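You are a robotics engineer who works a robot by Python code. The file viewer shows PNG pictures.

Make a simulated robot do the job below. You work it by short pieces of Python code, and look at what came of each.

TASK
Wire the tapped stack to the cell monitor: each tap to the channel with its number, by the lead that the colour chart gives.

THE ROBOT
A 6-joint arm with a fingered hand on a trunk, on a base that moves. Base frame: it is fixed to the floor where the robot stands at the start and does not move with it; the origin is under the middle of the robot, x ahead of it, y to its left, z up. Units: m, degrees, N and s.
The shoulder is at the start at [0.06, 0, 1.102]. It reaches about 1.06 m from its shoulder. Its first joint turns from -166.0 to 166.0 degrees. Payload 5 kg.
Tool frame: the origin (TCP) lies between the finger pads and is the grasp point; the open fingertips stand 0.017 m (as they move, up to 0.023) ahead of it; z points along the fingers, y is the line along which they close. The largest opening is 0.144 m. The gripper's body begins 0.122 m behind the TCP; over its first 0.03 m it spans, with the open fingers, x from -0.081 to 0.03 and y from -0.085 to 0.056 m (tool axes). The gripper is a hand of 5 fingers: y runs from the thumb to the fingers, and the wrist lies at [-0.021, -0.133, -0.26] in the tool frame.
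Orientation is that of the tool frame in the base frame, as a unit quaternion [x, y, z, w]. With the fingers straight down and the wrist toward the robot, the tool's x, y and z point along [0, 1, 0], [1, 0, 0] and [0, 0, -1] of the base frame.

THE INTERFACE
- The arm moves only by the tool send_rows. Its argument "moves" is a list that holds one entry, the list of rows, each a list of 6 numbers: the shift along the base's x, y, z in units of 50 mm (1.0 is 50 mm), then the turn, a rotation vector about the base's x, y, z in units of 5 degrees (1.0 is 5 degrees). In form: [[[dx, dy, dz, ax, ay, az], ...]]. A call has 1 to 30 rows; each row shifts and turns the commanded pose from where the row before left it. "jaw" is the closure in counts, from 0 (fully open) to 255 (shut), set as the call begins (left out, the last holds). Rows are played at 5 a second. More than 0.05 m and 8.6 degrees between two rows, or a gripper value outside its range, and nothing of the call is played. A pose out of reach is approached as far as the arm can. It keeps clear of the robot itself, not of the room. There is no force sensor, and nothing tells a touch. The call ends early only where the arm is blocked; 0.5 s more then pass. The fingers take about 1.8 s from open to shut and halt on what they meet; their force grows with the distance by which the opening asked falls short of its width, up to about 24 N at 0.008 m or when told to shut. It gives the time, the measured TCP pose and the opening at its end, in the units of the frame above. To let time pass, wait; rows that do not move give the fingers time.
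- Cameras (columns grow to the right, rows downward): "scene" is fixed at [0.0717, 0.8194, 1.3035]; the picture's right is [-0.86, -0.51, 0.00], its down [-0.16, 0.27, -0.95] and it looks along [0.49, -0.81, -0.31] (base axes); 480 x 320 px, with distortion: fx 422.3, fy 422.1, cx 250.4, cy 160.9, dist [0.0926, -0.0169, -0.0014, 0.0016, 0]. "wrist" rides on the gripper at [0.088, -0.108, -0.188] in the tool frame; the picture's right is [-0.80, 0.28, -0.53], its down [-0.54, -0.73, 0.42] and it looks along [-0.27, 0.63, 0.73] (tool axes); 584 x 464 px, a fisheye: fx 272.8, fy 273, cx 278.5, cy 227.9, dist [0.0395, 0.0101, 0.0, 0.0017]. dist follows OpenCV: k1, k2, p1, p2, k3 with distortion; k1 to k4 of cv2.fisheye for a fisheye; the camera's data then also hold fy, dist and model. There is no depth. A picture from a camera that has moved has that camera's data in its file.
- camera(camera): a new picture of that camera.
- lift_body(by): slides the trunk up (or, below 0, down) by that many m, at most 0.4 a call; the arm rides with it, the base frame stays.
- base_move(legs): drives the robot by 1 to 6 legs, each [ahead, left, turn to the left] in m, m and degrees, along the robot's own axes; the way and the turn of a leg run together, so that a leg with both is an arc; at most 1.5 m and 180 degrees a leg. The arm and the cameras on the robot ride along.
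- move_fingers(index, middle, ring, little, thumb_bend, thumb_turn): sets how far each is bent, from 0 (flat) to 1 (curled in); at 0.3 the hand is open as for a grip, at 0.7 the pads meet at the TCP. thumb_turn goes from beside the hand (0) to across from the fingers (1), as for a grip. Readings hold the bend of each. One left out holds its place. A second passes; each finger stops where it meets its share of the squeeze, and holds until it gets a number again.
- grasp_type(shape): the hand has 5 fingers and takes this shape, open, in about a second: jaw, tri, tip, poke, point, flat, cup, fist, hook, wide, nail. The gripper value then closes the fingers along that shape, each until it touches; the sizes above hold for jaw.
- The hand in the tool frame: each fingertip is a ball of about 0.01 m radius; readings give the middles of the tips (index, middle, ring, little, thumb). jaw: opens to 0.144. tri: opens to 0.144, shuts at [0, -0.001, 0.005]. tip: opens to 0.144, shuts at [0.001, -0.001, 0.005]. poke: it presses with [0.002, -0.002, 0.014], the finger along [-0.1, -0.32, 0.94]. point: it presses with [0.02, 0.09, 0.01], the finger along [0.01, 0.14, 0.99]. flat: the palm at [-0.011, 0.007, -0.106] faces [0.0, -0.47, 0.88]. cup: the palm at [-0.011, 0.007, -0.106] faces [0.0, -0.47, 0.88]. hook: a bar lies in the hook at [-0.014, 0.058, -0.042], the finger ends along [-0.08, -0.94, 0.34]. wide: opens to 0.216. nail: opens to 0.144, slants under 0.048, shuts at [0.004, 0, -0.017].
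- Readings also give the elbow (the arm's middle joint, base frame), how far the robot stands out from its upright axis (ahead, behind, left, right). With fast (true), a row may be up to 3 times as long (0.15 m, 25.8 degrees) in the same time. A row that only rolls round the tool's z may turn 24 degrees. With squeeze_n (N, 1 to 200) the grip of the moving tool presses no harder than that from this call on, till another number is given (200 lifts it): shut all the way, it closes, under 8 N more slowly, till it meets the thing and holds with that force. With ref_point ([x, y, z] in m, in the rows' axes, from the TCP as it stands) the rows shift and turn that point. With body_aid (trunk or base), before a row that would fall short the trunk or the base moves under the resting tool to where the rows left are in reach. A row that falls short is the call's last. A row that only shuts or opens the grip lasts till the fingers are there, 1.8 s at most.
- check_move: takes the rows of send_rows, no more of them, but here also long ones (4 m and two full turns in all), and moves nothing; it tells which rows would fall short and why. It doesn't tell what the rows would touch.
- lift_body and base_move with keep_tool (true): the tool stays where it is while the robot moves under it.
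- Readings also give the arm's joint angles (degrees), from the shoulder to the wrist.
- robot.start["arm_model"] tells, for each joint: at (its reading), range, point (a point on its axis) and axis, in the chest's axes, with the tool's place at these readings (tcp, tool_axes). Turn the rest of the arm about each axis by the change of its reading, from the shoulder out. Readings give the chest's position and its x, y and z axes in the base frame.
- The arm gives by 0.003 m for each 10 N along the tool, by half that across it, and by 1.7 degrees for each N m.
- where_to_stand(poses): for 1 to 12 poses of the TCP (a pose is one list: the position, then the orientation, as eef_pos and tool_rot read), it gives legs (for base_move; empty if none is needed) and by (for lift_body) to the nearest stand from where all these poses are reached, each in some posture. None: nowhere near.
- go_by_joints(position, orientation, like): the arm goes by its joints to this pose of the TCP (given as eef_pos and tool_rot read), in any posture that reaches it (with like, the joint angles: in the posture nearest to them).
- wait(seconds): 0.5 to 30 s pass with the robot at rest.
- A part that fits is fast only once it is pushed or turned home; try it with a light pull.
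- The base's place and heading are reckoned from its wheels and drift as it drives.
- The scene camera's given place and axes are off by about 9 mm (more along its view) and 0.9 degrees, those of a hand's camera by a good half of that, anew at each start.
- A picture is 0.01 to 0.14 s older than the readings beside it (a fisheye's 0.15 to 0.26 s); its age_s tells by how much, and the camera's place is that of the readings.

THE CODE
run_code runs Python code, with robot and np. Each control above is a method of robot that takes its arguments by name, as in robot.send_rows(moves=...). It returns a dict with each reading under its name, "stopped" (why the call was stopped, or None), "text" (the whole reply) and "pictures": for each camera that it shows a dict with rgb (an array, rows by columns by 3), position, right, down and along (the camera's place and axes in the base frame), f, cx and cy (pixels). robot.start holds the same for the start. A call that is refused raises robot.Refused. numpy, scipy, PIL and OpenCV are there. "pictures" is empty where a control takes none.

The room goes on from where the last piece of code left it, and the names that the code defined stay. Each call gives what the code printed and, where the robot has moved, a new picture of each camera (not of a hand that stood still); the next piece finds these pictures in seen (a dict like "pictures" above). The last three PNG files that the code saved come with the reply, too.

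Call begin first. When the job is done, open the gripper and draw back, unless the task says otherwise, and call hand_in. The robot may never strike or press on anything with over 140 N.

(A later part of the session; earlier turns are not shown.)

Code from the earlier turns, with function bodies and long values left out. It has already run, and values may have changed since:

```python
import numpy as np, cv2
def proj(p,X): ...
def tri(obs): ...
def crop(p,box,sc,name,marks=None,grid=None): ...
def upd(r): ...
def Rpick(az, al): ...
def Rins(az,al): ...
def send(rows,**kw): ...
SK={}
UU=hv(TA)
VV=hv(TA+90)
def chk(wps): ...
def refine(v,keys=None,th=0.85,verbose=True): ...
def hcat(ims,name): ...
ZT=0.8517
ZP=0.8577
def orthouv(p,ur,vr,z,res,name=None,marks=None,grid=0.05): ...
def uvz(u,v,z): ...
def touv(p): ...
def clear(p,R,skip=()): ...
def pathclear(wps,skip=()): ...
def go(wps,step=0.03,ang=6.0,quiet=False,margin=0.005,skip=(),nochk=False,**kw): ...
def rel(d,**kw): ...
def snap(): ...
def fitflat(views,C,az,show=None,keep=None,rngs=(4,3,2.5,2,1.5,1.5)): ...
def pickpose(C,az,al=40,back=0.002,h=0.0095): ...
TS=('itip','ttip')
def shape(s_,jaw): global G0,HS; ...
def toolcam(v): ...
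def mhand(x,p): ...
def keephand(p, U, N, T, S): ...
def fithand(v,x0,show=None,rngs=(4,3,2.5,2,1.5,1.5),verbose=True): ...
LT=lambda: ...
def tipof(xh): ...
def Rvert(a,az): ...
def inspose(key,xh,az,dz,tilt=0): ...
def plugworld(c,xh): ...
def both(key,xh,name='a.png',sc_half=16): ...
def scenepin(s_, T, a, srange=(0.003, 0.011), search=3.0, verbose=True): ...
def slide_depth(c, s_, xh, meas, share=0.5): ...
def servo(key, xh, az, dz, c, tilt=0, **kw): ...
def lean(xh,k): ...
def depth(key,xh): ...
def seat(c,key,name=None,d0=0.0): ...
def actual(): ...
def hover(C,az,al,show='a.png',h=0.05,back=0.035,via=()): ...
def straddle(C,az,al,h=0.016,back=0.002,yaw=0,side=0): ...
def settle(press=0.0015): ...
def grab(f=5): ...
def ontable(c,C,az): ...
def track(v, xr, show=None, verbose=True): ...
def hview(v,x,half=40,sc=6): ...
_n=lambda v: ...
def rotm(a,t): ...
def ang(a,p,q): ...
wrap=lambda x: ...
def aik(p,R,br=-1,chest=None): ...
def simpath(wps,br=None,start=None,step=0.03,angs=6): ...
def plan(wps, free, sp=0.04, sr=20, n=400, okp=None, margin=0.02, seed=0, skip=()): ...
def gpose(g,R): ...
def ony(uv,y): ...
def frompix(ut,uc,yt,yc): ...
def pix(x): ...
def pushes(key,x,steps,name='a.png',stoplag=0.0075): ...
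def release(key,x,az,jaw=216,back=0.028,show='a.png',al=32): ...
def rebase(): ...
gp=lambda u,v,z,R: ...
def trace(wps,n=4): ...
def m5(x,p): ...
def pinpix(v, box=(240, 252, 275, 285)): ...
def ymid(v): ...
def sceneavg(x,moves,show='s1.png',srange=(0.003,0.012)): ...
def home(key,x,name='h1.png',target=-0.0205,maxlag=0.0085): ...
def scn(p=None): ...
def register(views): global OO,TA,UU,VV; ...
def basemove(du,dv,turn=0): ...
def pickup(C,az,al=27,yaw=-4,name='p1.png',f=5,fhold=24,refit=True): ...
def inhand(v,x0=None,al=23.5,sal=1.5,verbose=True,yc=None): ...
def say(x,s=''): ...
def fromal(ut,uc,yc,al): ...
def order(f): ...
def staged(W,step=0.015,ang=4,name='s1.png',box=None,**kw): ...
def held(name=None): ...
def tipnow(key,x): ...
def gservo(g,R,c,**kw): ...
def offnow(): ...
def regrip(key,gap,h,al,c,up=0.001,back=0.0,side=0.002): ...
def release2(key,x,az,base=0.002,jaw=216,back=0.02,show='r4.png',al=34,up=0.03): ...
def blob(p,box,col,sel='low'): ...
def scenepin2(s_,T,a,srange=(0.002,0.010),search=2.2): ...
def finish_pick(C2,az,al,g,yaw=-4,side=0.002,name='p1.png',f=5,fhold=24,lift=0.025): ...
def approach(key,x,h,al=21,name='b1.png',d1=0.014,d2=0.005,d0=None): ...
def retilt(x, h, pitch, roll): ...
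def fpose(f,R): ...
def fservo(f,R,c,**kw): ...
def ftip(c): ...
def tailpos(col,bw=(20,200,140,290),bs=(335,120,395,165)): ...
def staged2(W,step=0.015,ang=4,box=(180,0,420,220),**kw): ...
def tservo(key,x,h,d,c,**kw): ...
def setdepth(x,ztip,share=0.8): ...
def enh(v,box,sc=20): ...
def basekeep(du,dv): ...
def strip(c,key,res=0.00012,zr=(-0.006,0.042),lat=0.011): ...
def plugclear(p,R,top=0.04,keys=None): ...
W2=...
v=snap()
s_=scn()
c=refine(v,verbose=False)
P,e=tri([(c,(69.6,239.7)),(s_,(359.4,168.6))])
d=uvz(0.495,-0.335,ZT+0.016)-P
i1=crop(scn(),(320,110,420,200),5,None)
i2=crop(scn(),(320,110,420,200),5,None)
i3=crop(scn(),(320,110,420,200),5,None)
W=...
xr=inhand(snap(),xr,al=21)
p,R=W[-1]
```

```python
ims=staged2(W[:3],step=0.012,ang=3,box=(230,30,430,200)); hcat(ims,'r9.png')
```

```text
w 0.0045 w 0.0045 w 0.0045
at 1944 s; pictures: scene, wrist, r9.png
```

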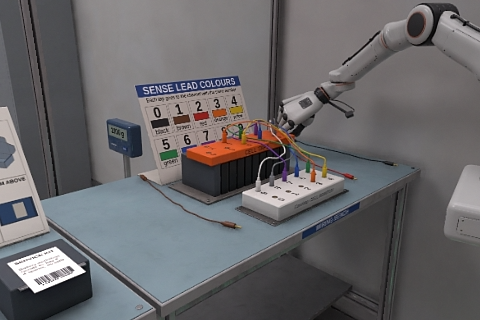

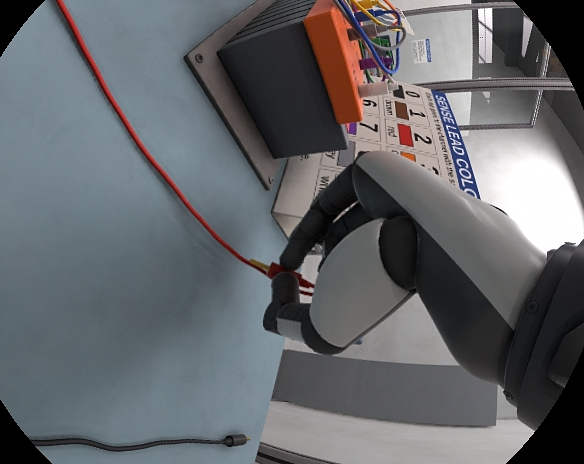

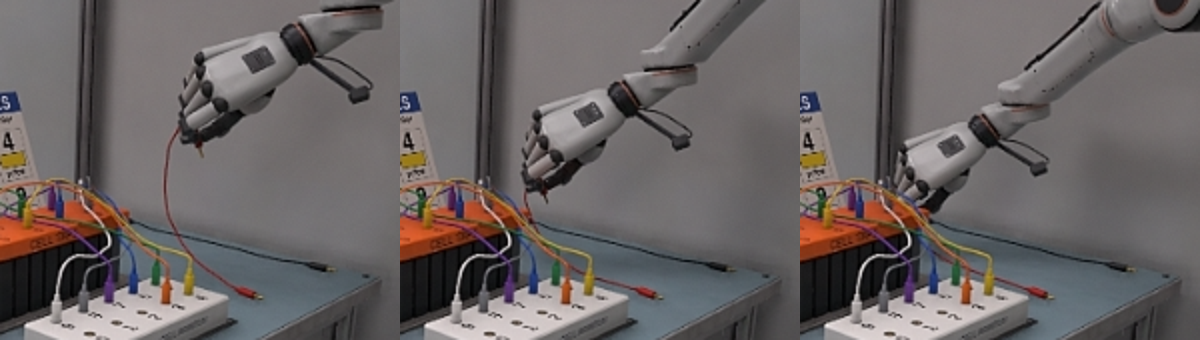

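```python
go([gpose(uvz(0.85,-0.385,0.887),Rins(-22,56))],step=0.006,ang=2,skip=TS); i1=hview(snap(),xr)
send([[0]*6]*3,jaw=210); upd(robot.wait(seconds=1)); i2=crop(snap(),(200,200,360,340),4,None)
rel([0,0,0.03],step=0.008,skip=TS,quiet=True); i3=crop(snap(),(150,170,350,370),3,None)
hcat([i1,i2,i3],'r10.png')
```

```text
t 1945.5 uvz [ 0.8636 -0.3867  0.8736] err [ 1.3 -0.6 -1.7] deg 0.1 q [  36.8   67.7   51.3 -104.6  -65.4   48.9] w 0.0045 clr (0.0297, 'table', 'idip')
at 1951 s; pictures: scene, wrist, r10.png
```

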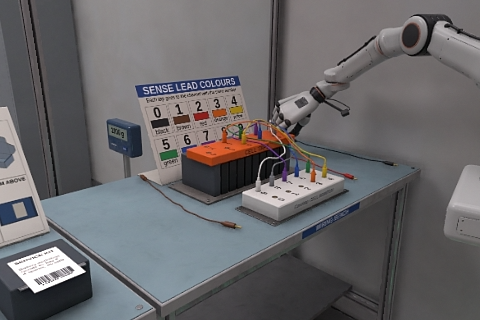

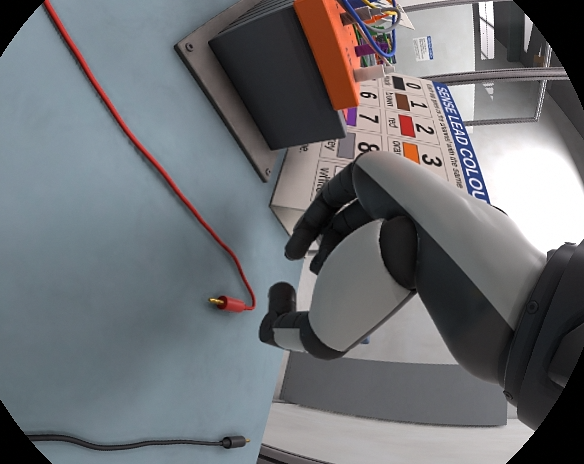

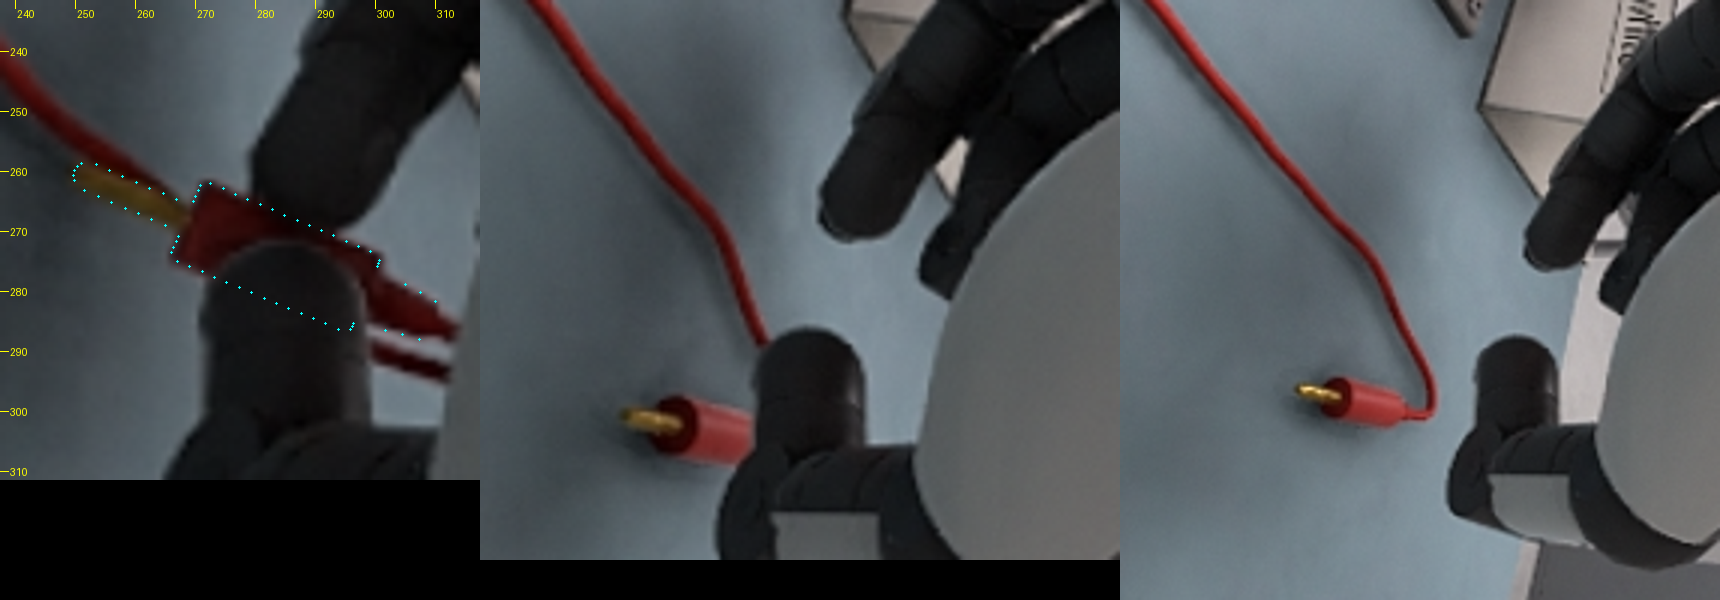

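```python
W=[gpose(uvz(0.78,-0.37,1.02),Rins(-20,56)),gpose(uvz(0.63,-0.33,1.08),Rpick(167,-12))]
print(chk(W),pathclear(W,skip=TS)); go(W,step=0.02,ang=5,skip=TS)
send([[0]*6]*2,jaw=216)
c=refine(snap()); orthouv(c,(0.44,1.0),(-0.6,-0.2),ZP,0.0006,'r11.png',grid=0.05)
```

```text
every row is in reach (0.0488, 'chart1', 'mpip')
t 1954.6 uvz [ 0.6364 -0.3313  1.0648] err [-1.  -1.7  0.3] deg 0.4 q [  38.1   30.3   83.5 -113.4  -92.2   74.9] w 0.0267 clr (0.0488, 'chart1', 'mpip')
refine 2 rms 0.03 [-0.1 -0.3 -0.1] [ 0.11 -0.03  0.04]
at 1956 s; pictures: scene, wrist, r11.png
```

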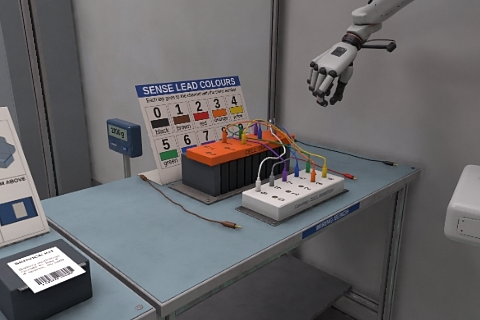

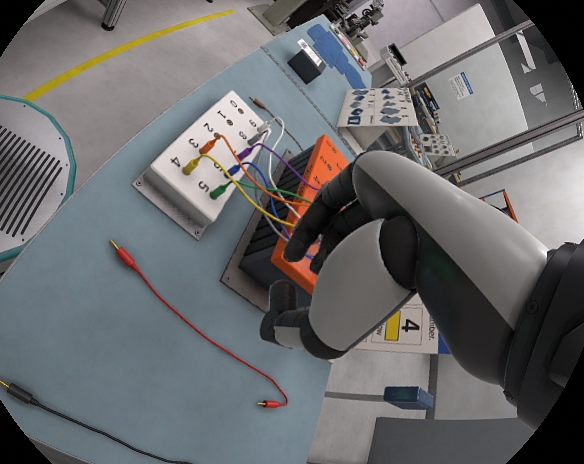

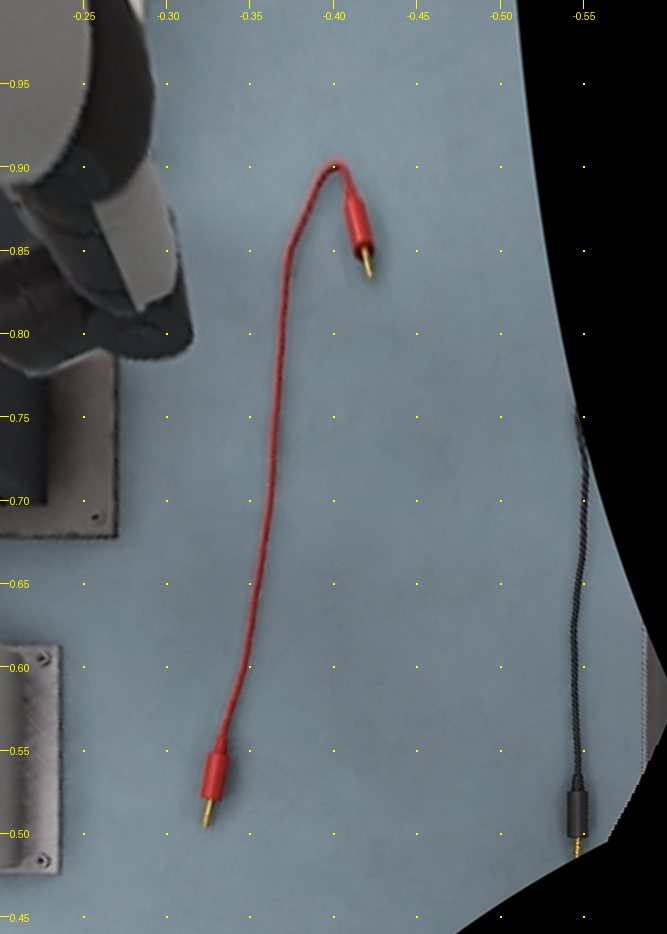

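```python
Cr,azr=fitflat([c],uvz(0.535,-0.328,ZP),158,'r12.png')[:2]
p,R=pickpose(Cr,azr-4,26); print(clear(p,R,TS)[:4],aik(p,R),plugclear(p,R,0.08))
Cr,azr,_=hover(Cr,azr,26,'r13.png',via=[gpose(uvz(0.58,-0.335,1.0),Rpick(160,15))])
xr=pickup(Cr,azr,26,yaw=-4,name='r14.png')
```

```text
flat fit uv [ 0.534  -0.3286  0.8577] az 156.1 med res 0.07
[(0.0053, 'table', 'rpip'), (0.0395, 'mflange', 'ipip'), (0.0472, 'monitor', 'ipip'), (0.0557, 'plate', 'lpip')] [  39.2494   56.5377   78.1593 -119.1881  -95.727   100.4066] [(0.0804, 'M5', 3), (0.0838, 'M4', 3)]
t 1958.4 uvz [ 0.568  -0.3365  0.8938] err [ 1.  -2.5 -3.4] deg 0.3 q [  37.7   57.9   67.3 -115.2 -108.3  109.5] w 0.0214 clr (0.0512, 'table', 'itip')
refine 1 rms 0.00 [-0.1 -0.  -0. ] [ 0.02 -0.02 -0.01]
flat fit uv [ 0.5338 -0.3298  0.8577] az 155.7 med res 0.09
straddle: G-plug along,side,height mm [-2.8  1.5 16.9]
flat fit uv [ 0.5328 -0.3311  0.8577] az 156.3 med res 0.20
G height 17.1 -> 9.3
closed 0.0067 [0.0048, 0.0119, -0.0162] [0.0036, -0.0172, -0.0171]
t 1968.9 uvz [ 0.5306 -0.3271  0.8677] err [ 0.4 -0.2 -1.1] deg 0.3 q [  39.4   54.1   79.1 -118.4  -97.3  102.5] w 0.0038 clr (0.0169, 'table', 'rpip')
plug C [  2.8  -2.1 -10.3] alpha 23.2 yaw 0.8 tip [31.2 -1.7  1.9] r -10.2 px [[250.3, 261.6], [284.5, 274.3]] res 0.21 w 0.0038
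at 1969 s; pictures: scene, wrist, r12.png, r13.png, r14.png
```

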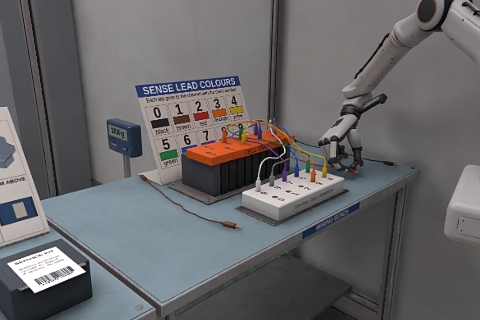

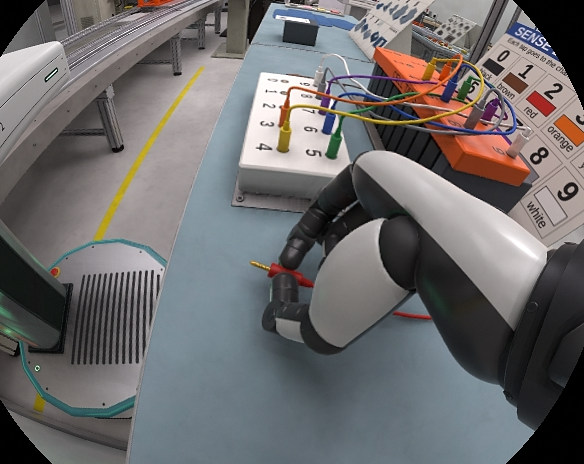

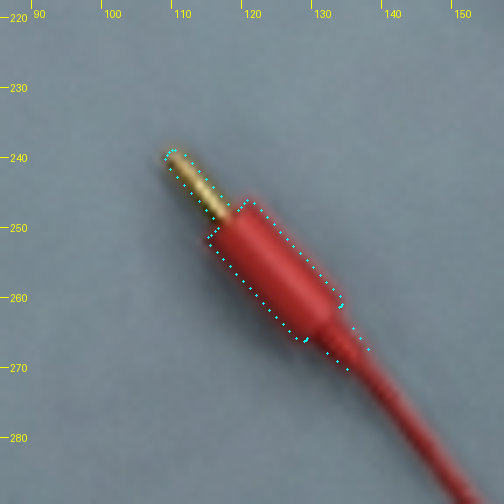

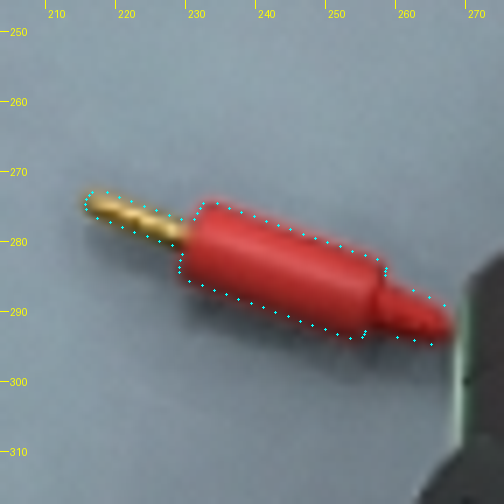

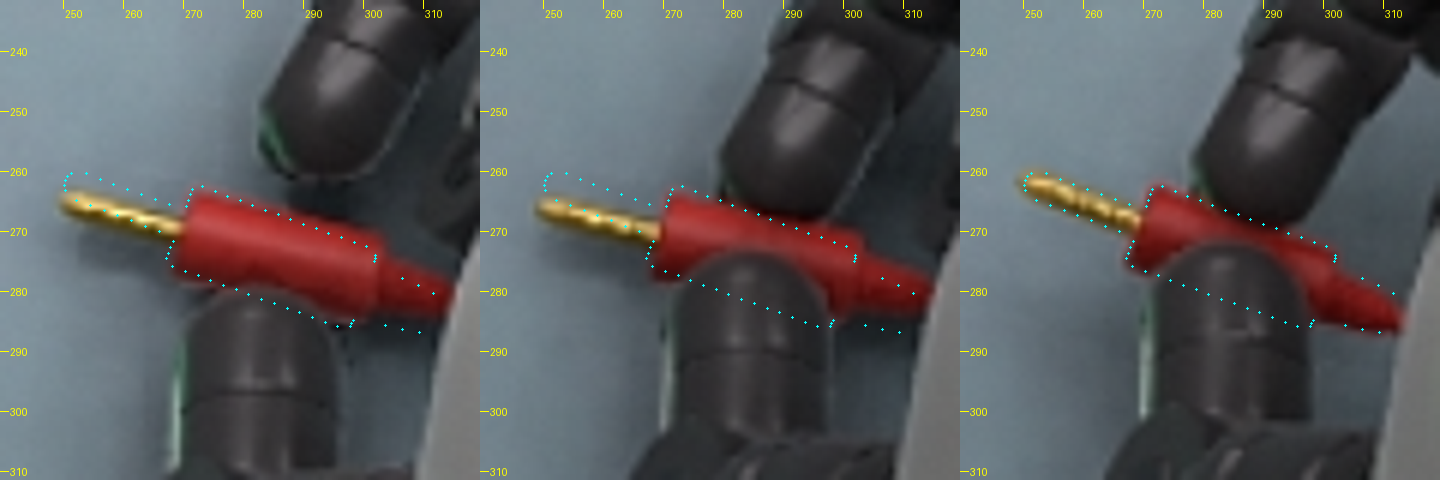

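```python
W=[gpose(uvz(0.57,-0.35,1.02),Rpick(160,10)),gpose(uvz(0.60,-0.36,1.14),Rpick(162,-20)),gpose(uvz(0.60,-0.36,1.19),Rins(-20,46)),gpose(uvz(0.58,-0.355,1.27),Rins(-22,42))]
trace(W,1); print(chk(W),pathclear(W,skip=TS))
ims=[];iw=[]
for w in W:
    go([w],step=0.012,ang=3,skip=TS,quiet=True); held(); ims.append(crop(scn(),(260,20,420,200),2.5 if False else 2,None)); iw.append(crop(snap(),(40,160,400,400),1,None))
hcat(ims,'r15.png'); hcat(iw,'r16.png')
```

```text
[ 0.57 -0.35  1.02] [  39.   39.   80. -117. -102.   96.]
[ 0.6  -0.36  1.14] [  44.   19.   92. -110.  -89.   70.]
[ 0.6  -0.36  1.19] [ 48.   5. 109. -97. -77.  40.]
[ 0.58 -0.35  1.27] [ 50.  -4. 109. -96. -80.  46.]
every row is in reach (0.0466, 'table', 'tip_j')
at 1986 s; pictures: scene, wrist, r15.png, r16.png
```

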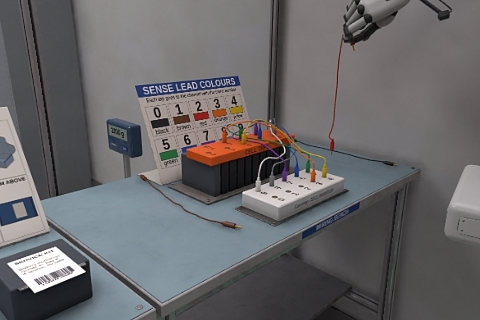

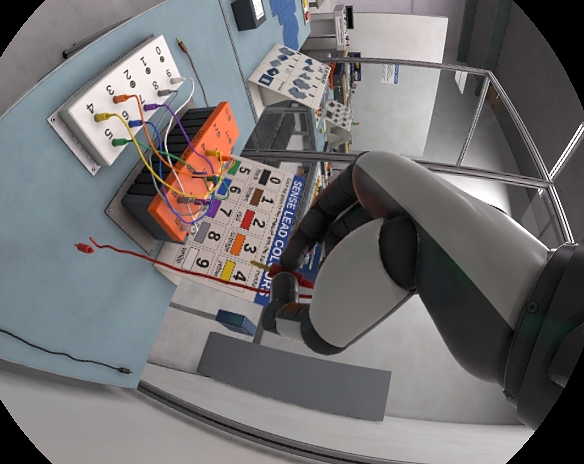

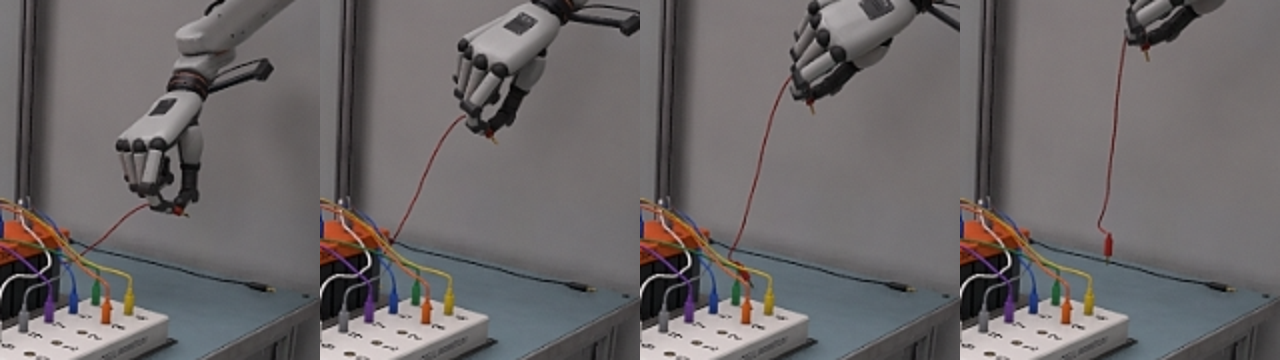

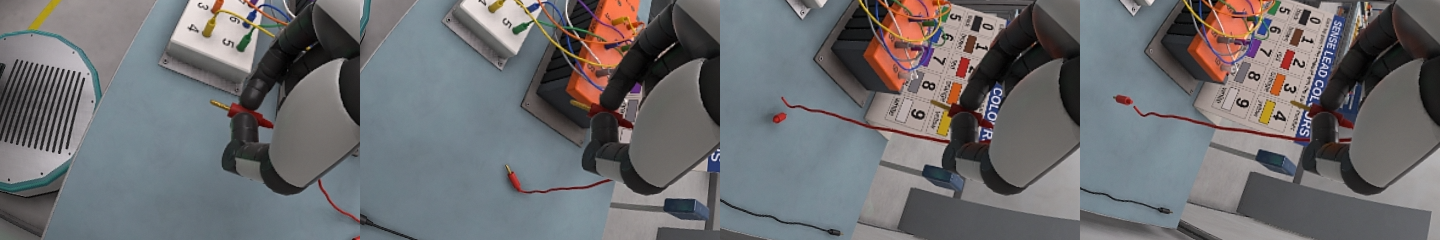

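```python
upd(robot.wait(seconds=2)); v=snap(); s_=scn()
hcat([crop(v,(65,215,135,275),10,None,grid=10),crop(s_,(315,115,350,160),13,None,grid=5)],'r17.png')
```

```text
at 1991 s; pictures: scene, wrist, r17.png
```

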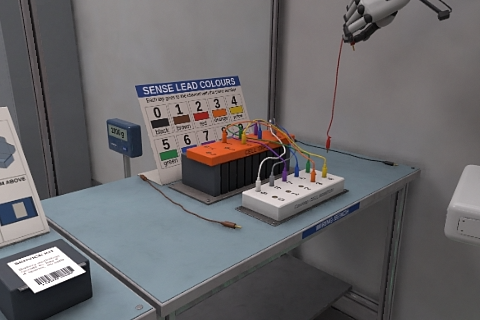

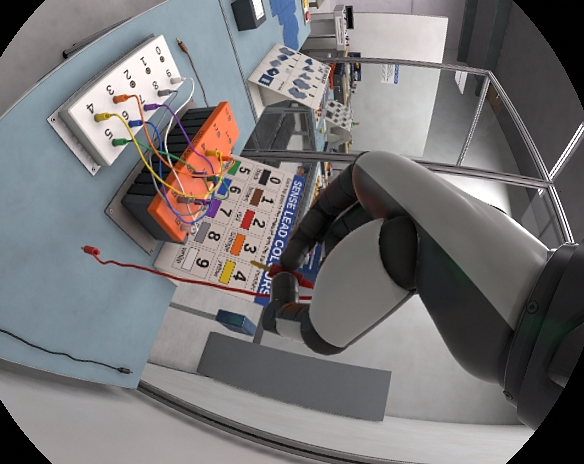

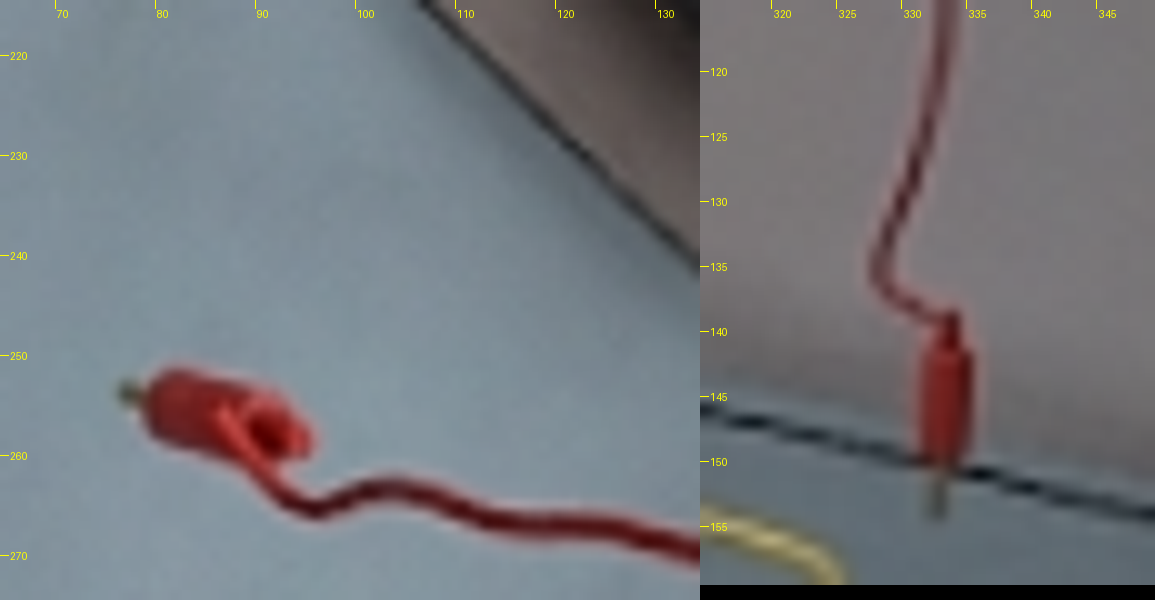

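```python
go([gpose(uvz(0.465,-0.325,1.255),Rins(-22,42))],step=0.006,ang=3,skip=TS); 
RD=(170,30,30)
for i in range(3):
    upd(robot.wait(seconds=4 if i==0 else 0.5)); tailpos(RD,bw=(40,200,130,290),bs=(340,135,390,185))
v=snap(); s_=scn(); hcat([crop(s_,(320,110,420,200),6,None,grid=10),crop(v,(20,170,180,310),4,None,grid=10)],'r18.png')
```

```text
t 1999.5 uvz [ 0.4796 -0.3256  1.2442] err [ 0.2  1.1 -2.4] deg 0.2 q [ 57.2 -20.5 127.  -94.  -87.8  44.6] w 0.0042 clr (0.1091, 'wall', 'wrist')
not found (np.float64(88.0), np.float64(249.5)) None
not found None None
not found None None
at 2007 s; pictures: scene, wrist, r18.png
```

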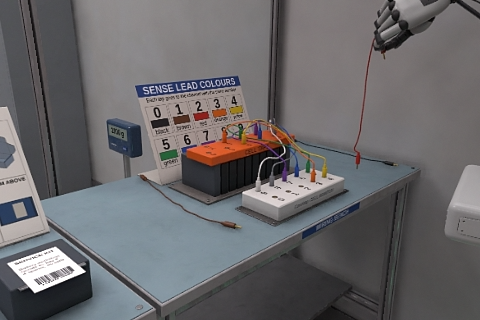

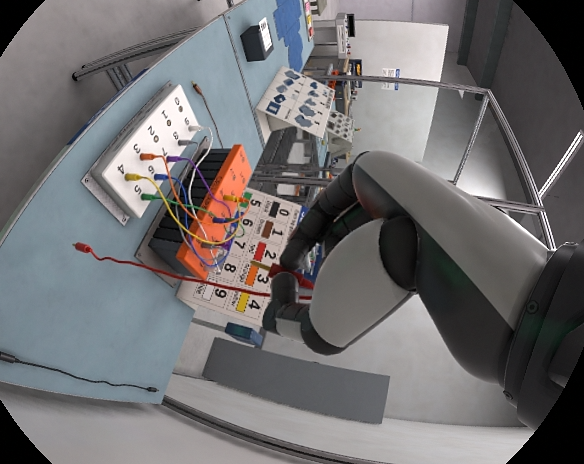

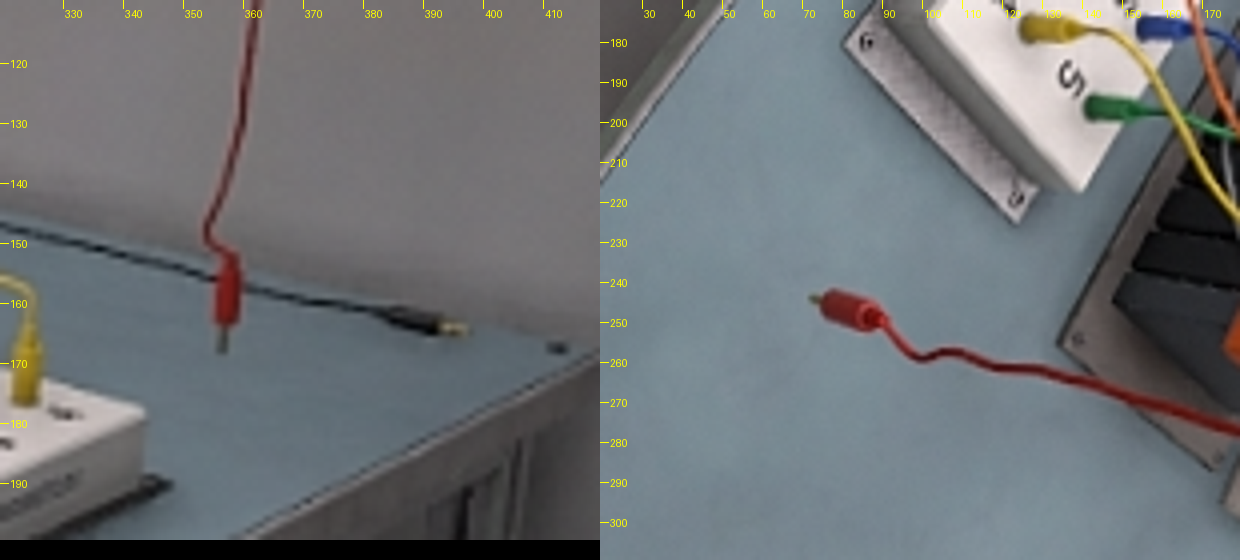

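```python
basekeep(-0.105,0); upd(robot.wait(seconds=12))
def redtip(p,box,lo='left'):
    x0,y0,x1,y1=box; im=p['rgb'][y0:y1,x0:x1].astype(float); m=((im[...,0]>1.6*im[...,1])&(im[...,0]>60)).astype(np.uint8); m=cv2.morphologyEx(m,cv2.MORPH_OPEN,np.ones((3,3),np.uint8)); yy,xx=np.nonzero(m)
    return None if len(xx)==0 else np.round([xx.mean()+x0,yy.mean()+y0],1)
for i in range(4):
    v=snap(); s_=scn(); print(redtip(v,(50,220,100,275)),redtip(s_,(345,150,375,170))); upd(robot.wait(seconds=0.5))
hcat([crop(s_,(320,110,420,200),6,None,grid=10),crop(v,(20,170,180,310),4,None,grid=10)],'r19.png')
```

```text
[-0.1602, -0.1897, -0.4] None base uv [-0.1127 -0.2214  0.    ]
[ 82.6 247.5] [357.5 158.1]
[ 82.6 247.5] [357.5 158.1]
[ 82.6 247.6] [357.5 158.1]
[ 82.6 247.5] [357.5 158.1]
at 2026 s; pictures: scene, wrist, r19.png
```

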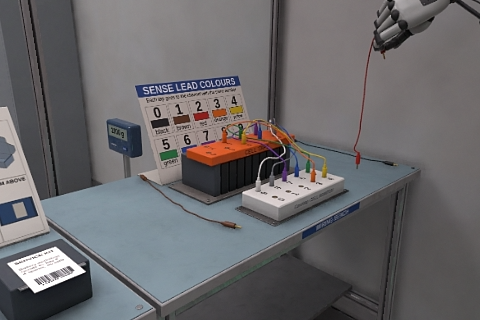

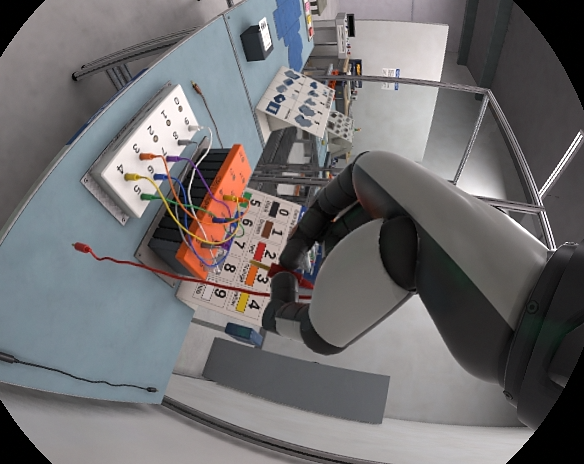

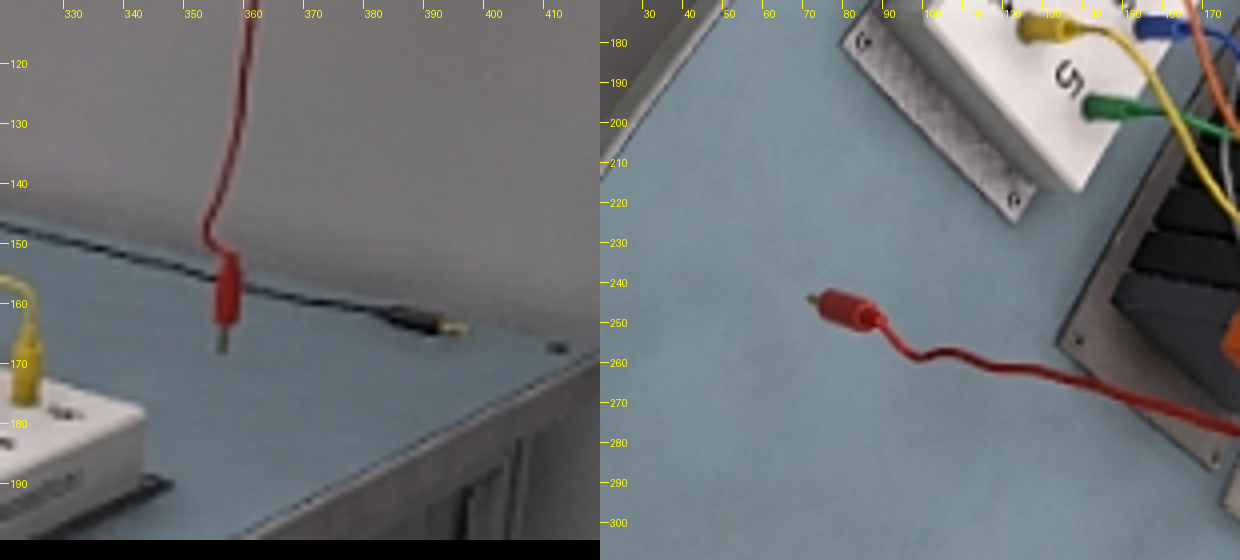

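```python
c=refine(v,verbose=False)
P,e=tri([(c,(71.3,243.8)),(s_,(356.4,168.0))]); print(np.round(touv(P),4),e, 'height',P[2]-ZT)
d=uvz(0.503,-0.325,ZT+0.014)-P
rel(d,step=0.003,skip=TS,quiet=True); upd(robot.wait(seconds=3))
rel([0,0,-0.015],step=0.004,skip=TS,quiet=True); i1=crop(scn(),(320,110,420,200),5,None)
rel(UU*0.035-[0,0,0.02],step=0.005,skip=TS,quiet=True); i2=crop(scn(),(320,110,420,200),5,None)
rel(UU*0.03-[0,0,0.045],step=0.006,skip=TS); i3=crop(scn(),(320,110,420,200),5,None); held()
hcat([i1,i2,i3],'r20.png')
```

```text
[ 0.5128 -0.3336  0.8873] [array([0.7, 0.2]), array([0.3, 0.3])] height 0.03558765660667906
t 2038.5 uvz [ 0.5367 -0.3165  1.1445] err [-0.2 -0.1  1.1] deg 0.1 q [ 41.6   5.6 116.1 -92.2 -63.9  27.7] w 0.0046 clr (0.1442, 'wall', 'wrist')
at 2039 s; pictures: scene, wrist, r20.png
```

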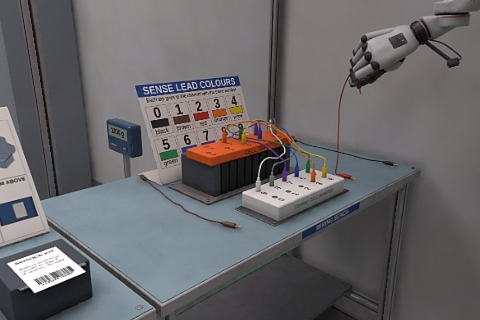

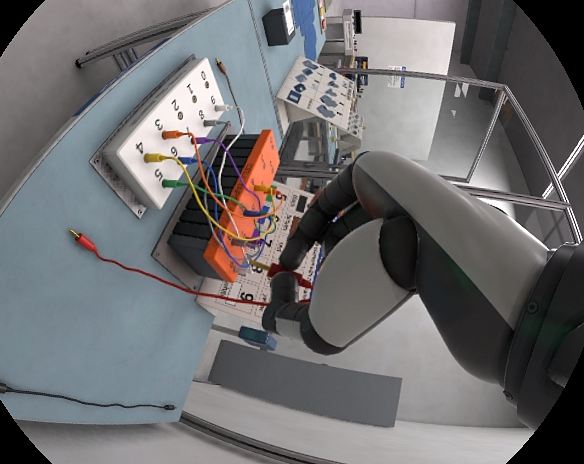

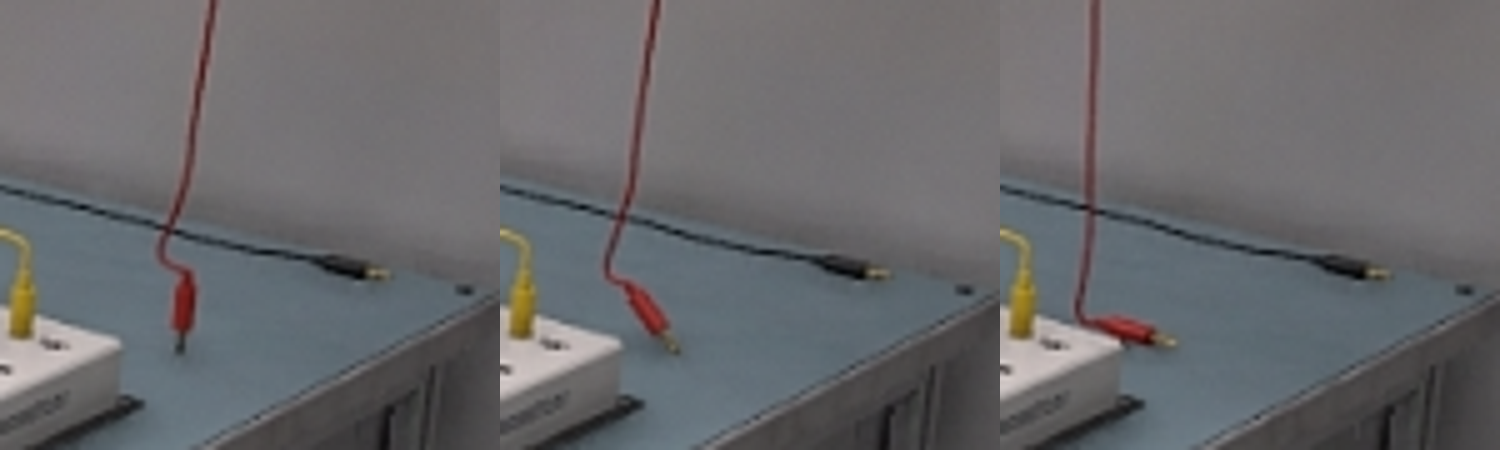

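```python
xr=inhand(snap(),xr,al=21)
W=[gpose(uvz(0.53,-0.22,1.10),Rins(-25,30)),gpose(uvz(0.525,-0.125,1.04),Rins(-30,24)),gpose(uvz(0.521,-0.072,0.995),Rins(-36,21))]
trace(W,1); print(chk(W+[inspose('M2',xr,-36,-0.024)]), pathclear(W,skip=TS),plugclear(*inspose('M2',xr,-36,-0.018),0.06))
ims=staged2(W,step=0.012,ang=3,box=(240,40,440,220)); hcat(ims,'r21.png')
h=-36
xr,c,s_,meas=approach('M2',xr,h,al=20.5,name='r22.png',d0=0.03)
```

```text
plug C [ 2.6 -2.1 -9.6] alpha 17.0 yaw -0.8 tip [32.2 -2.6 -0.5] r -12.8 px [[250.4, 261.0], [284.2, 274.7]] res 0.13 w 0.0046
[ 0.53 -0.22  1.1 ] [ 29.   4. 133. -59. -50. -13.]
[ 0.52 -0.12  1.04] [ 10.  11. 141. -12. -53. -48.]
[ 0.52 -0.07  1.  ] [ -4.  22. 140.  19. -65. -60.]
every row is in reach (0.0893, 'monitor', 'idip') [(0.0188, 'M3', 12), (0.0371, 'M8', 2)]
w 0.0045 w 0.0021 w 0.0016 t 2050.8 uvz [ 0.5356 -0.0677  0.9307] err [1.  0.6 0.2] deg 0.1 q [ -6.   33.9 137.2  24.4 -76.7 -56.2] w 0.0008 clr (0.0271, 'monitor', 'idip')
plug C [ 2.4 -2.5 -9.1] alpha 20.4 yaw -1.4 tip [31.4 -3.2  1.7] r -10.4 px [[249.7, 262.9], [284.0, 275.3]] res 0.26 w 0.0013
no sockets
tip-socket uvz mm [-1.5   0.18  4.39] tilt uv deg [-0.5 -1.3] w 0.0013
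camera uvz [ 0.295 -0.094  0.914]
scene pin offset px -0.30 (contrast 14.3)
at 2052 s; pictures: scene, wrist, r21.png, r22.png
```

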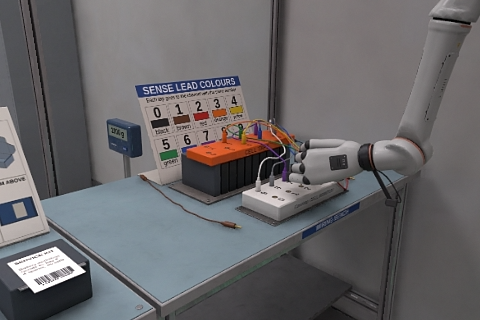

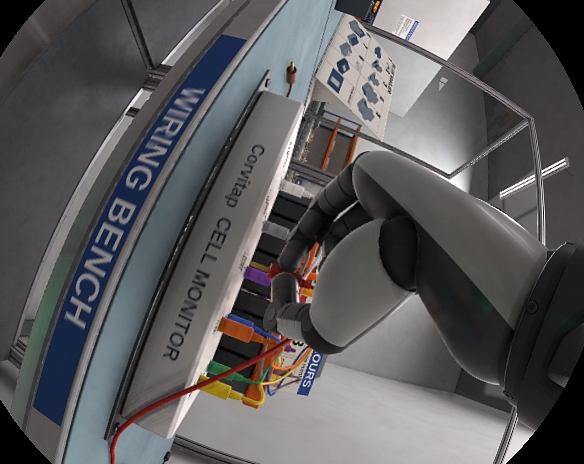

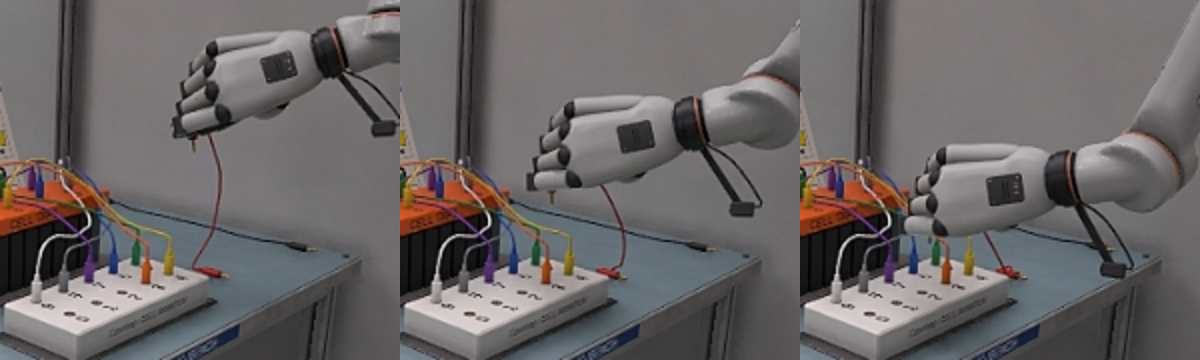

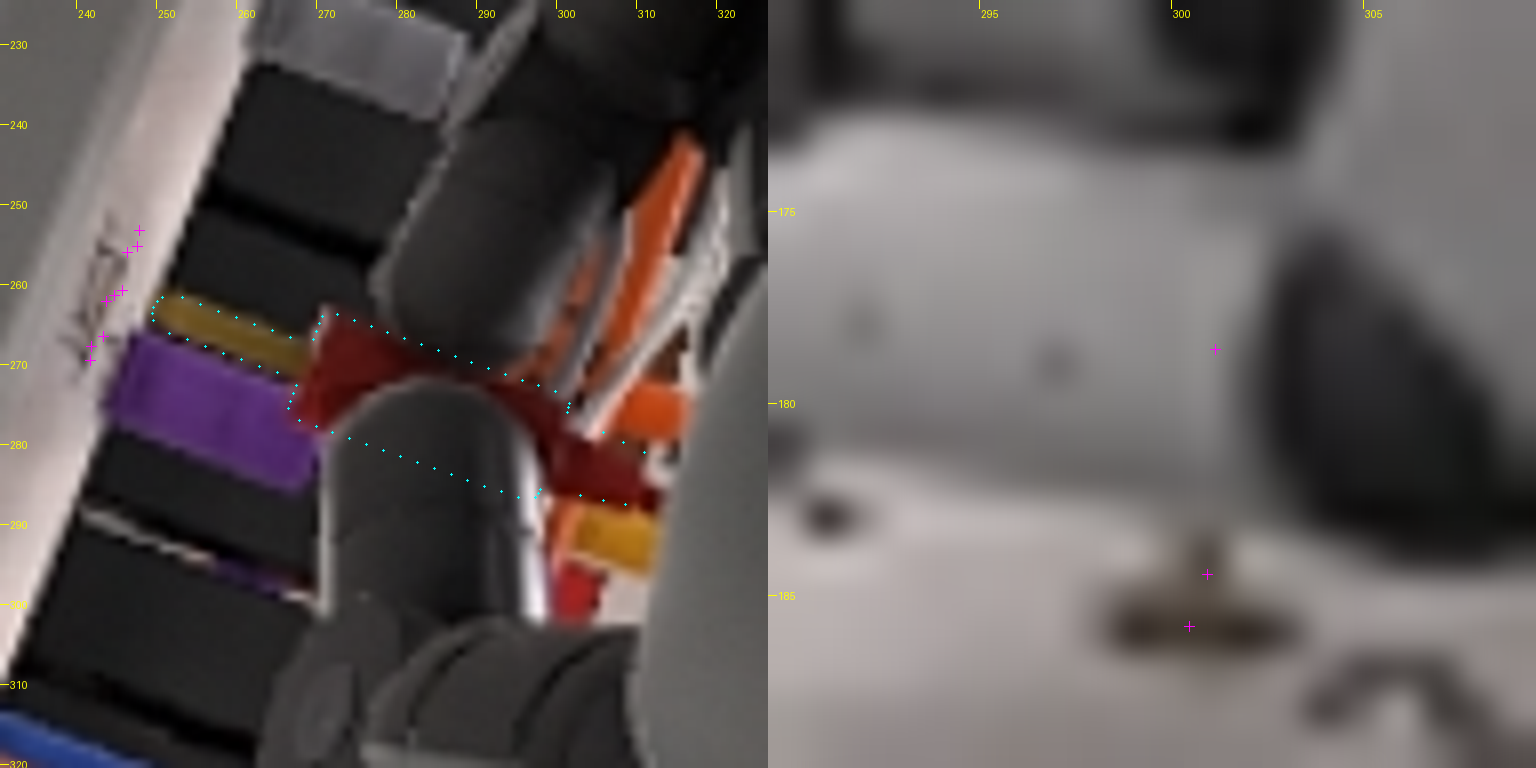

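```python
rel(-VV*0.0003+UU*0.0004+[0,0,-0.002],step=0.002,skip=TS,margin=-0.004,quiet=True)
z=pushes('M2',xr,[0.003,0.003,0.003],'r23.png',stoplag=0.005)
```

```text
cmd [-1.5 -0.4 -0.3] read [-0.7  0.7  1.2] cam [-1.7 -0.7 -0.5] 0.0013
cmd [-1.5 -0.4 -3.3] read [-1.2  0.4 -1.4] cam [-1.  0. -2.] 0.0004
cmd [-1.5 -0.4 -6.3] read [-1.   0.7 -1.6] cam [ 0.6  1.4 -2.4] 0.0004
at 2057 s; pictures: scene, wrist, r23.png
```

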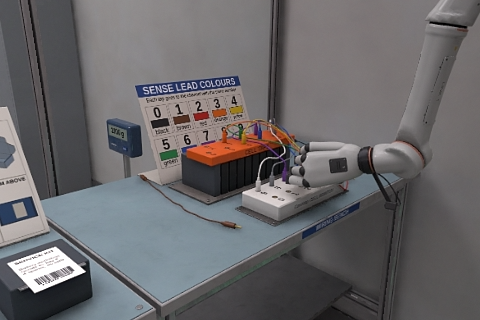

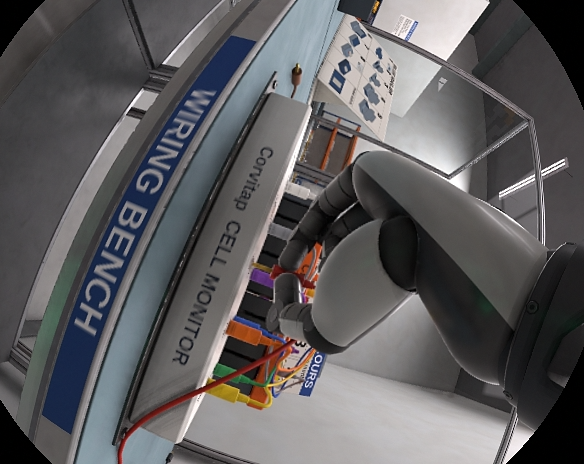

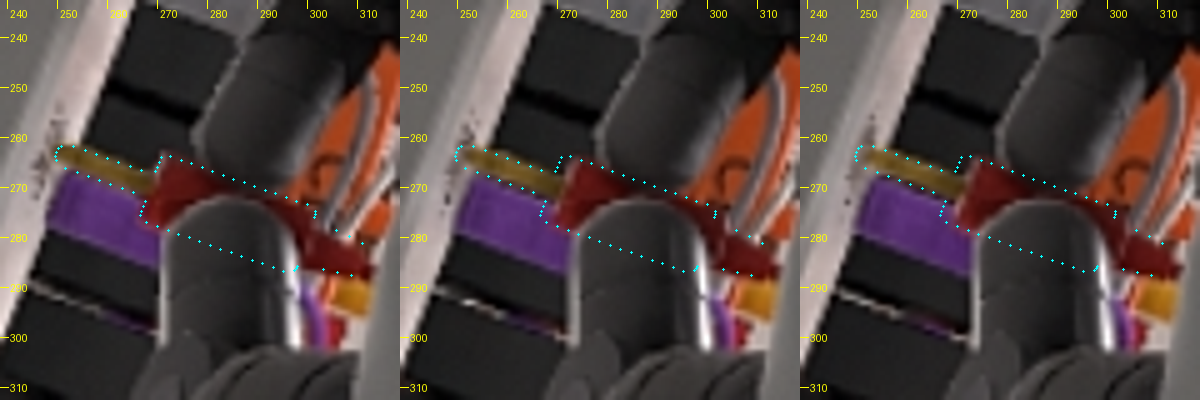

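```python
sA=scn()
rel([0,0,0.009],step=0.002,skip=TS,nochk=True,margin=-0.012,quiet=True)
v=snap(); xr=inhand(v,xr,al=20.5)
c,s_=both('M2',xr,'r24.png',sc_half=10)
T,a=plugworld(c,xr); meas=scenepin2(s_,T,a,(0.0005,0.004))
hcat([crop(sA,(290,176,312,192),32,None,grid=2),crop(s_,(290,176,312,192),32,None,grid=2)],'r25.png'); print(proj(s_,SK['M2']))
```

```text
plug C [ 0.4 -2.5 -8.1] alpha 20.5 yaw -0.9 tip [29.4 -3.   2.7] r -8.7 px [[251.2, 264.3], [285.2, 276.8]] res 0.17 w 0.0002
no sockets
tip-socket uvz mm [ 0.67 -2.32  2.69] tilt uv deg [-0.3 -0.9] w 0.0002
scene pin offset px -0.00 (contrast 7.0)
[300.4751 185.8256]
at 2060 s; pictures: scene, wrist, r24.png, r25.png
```

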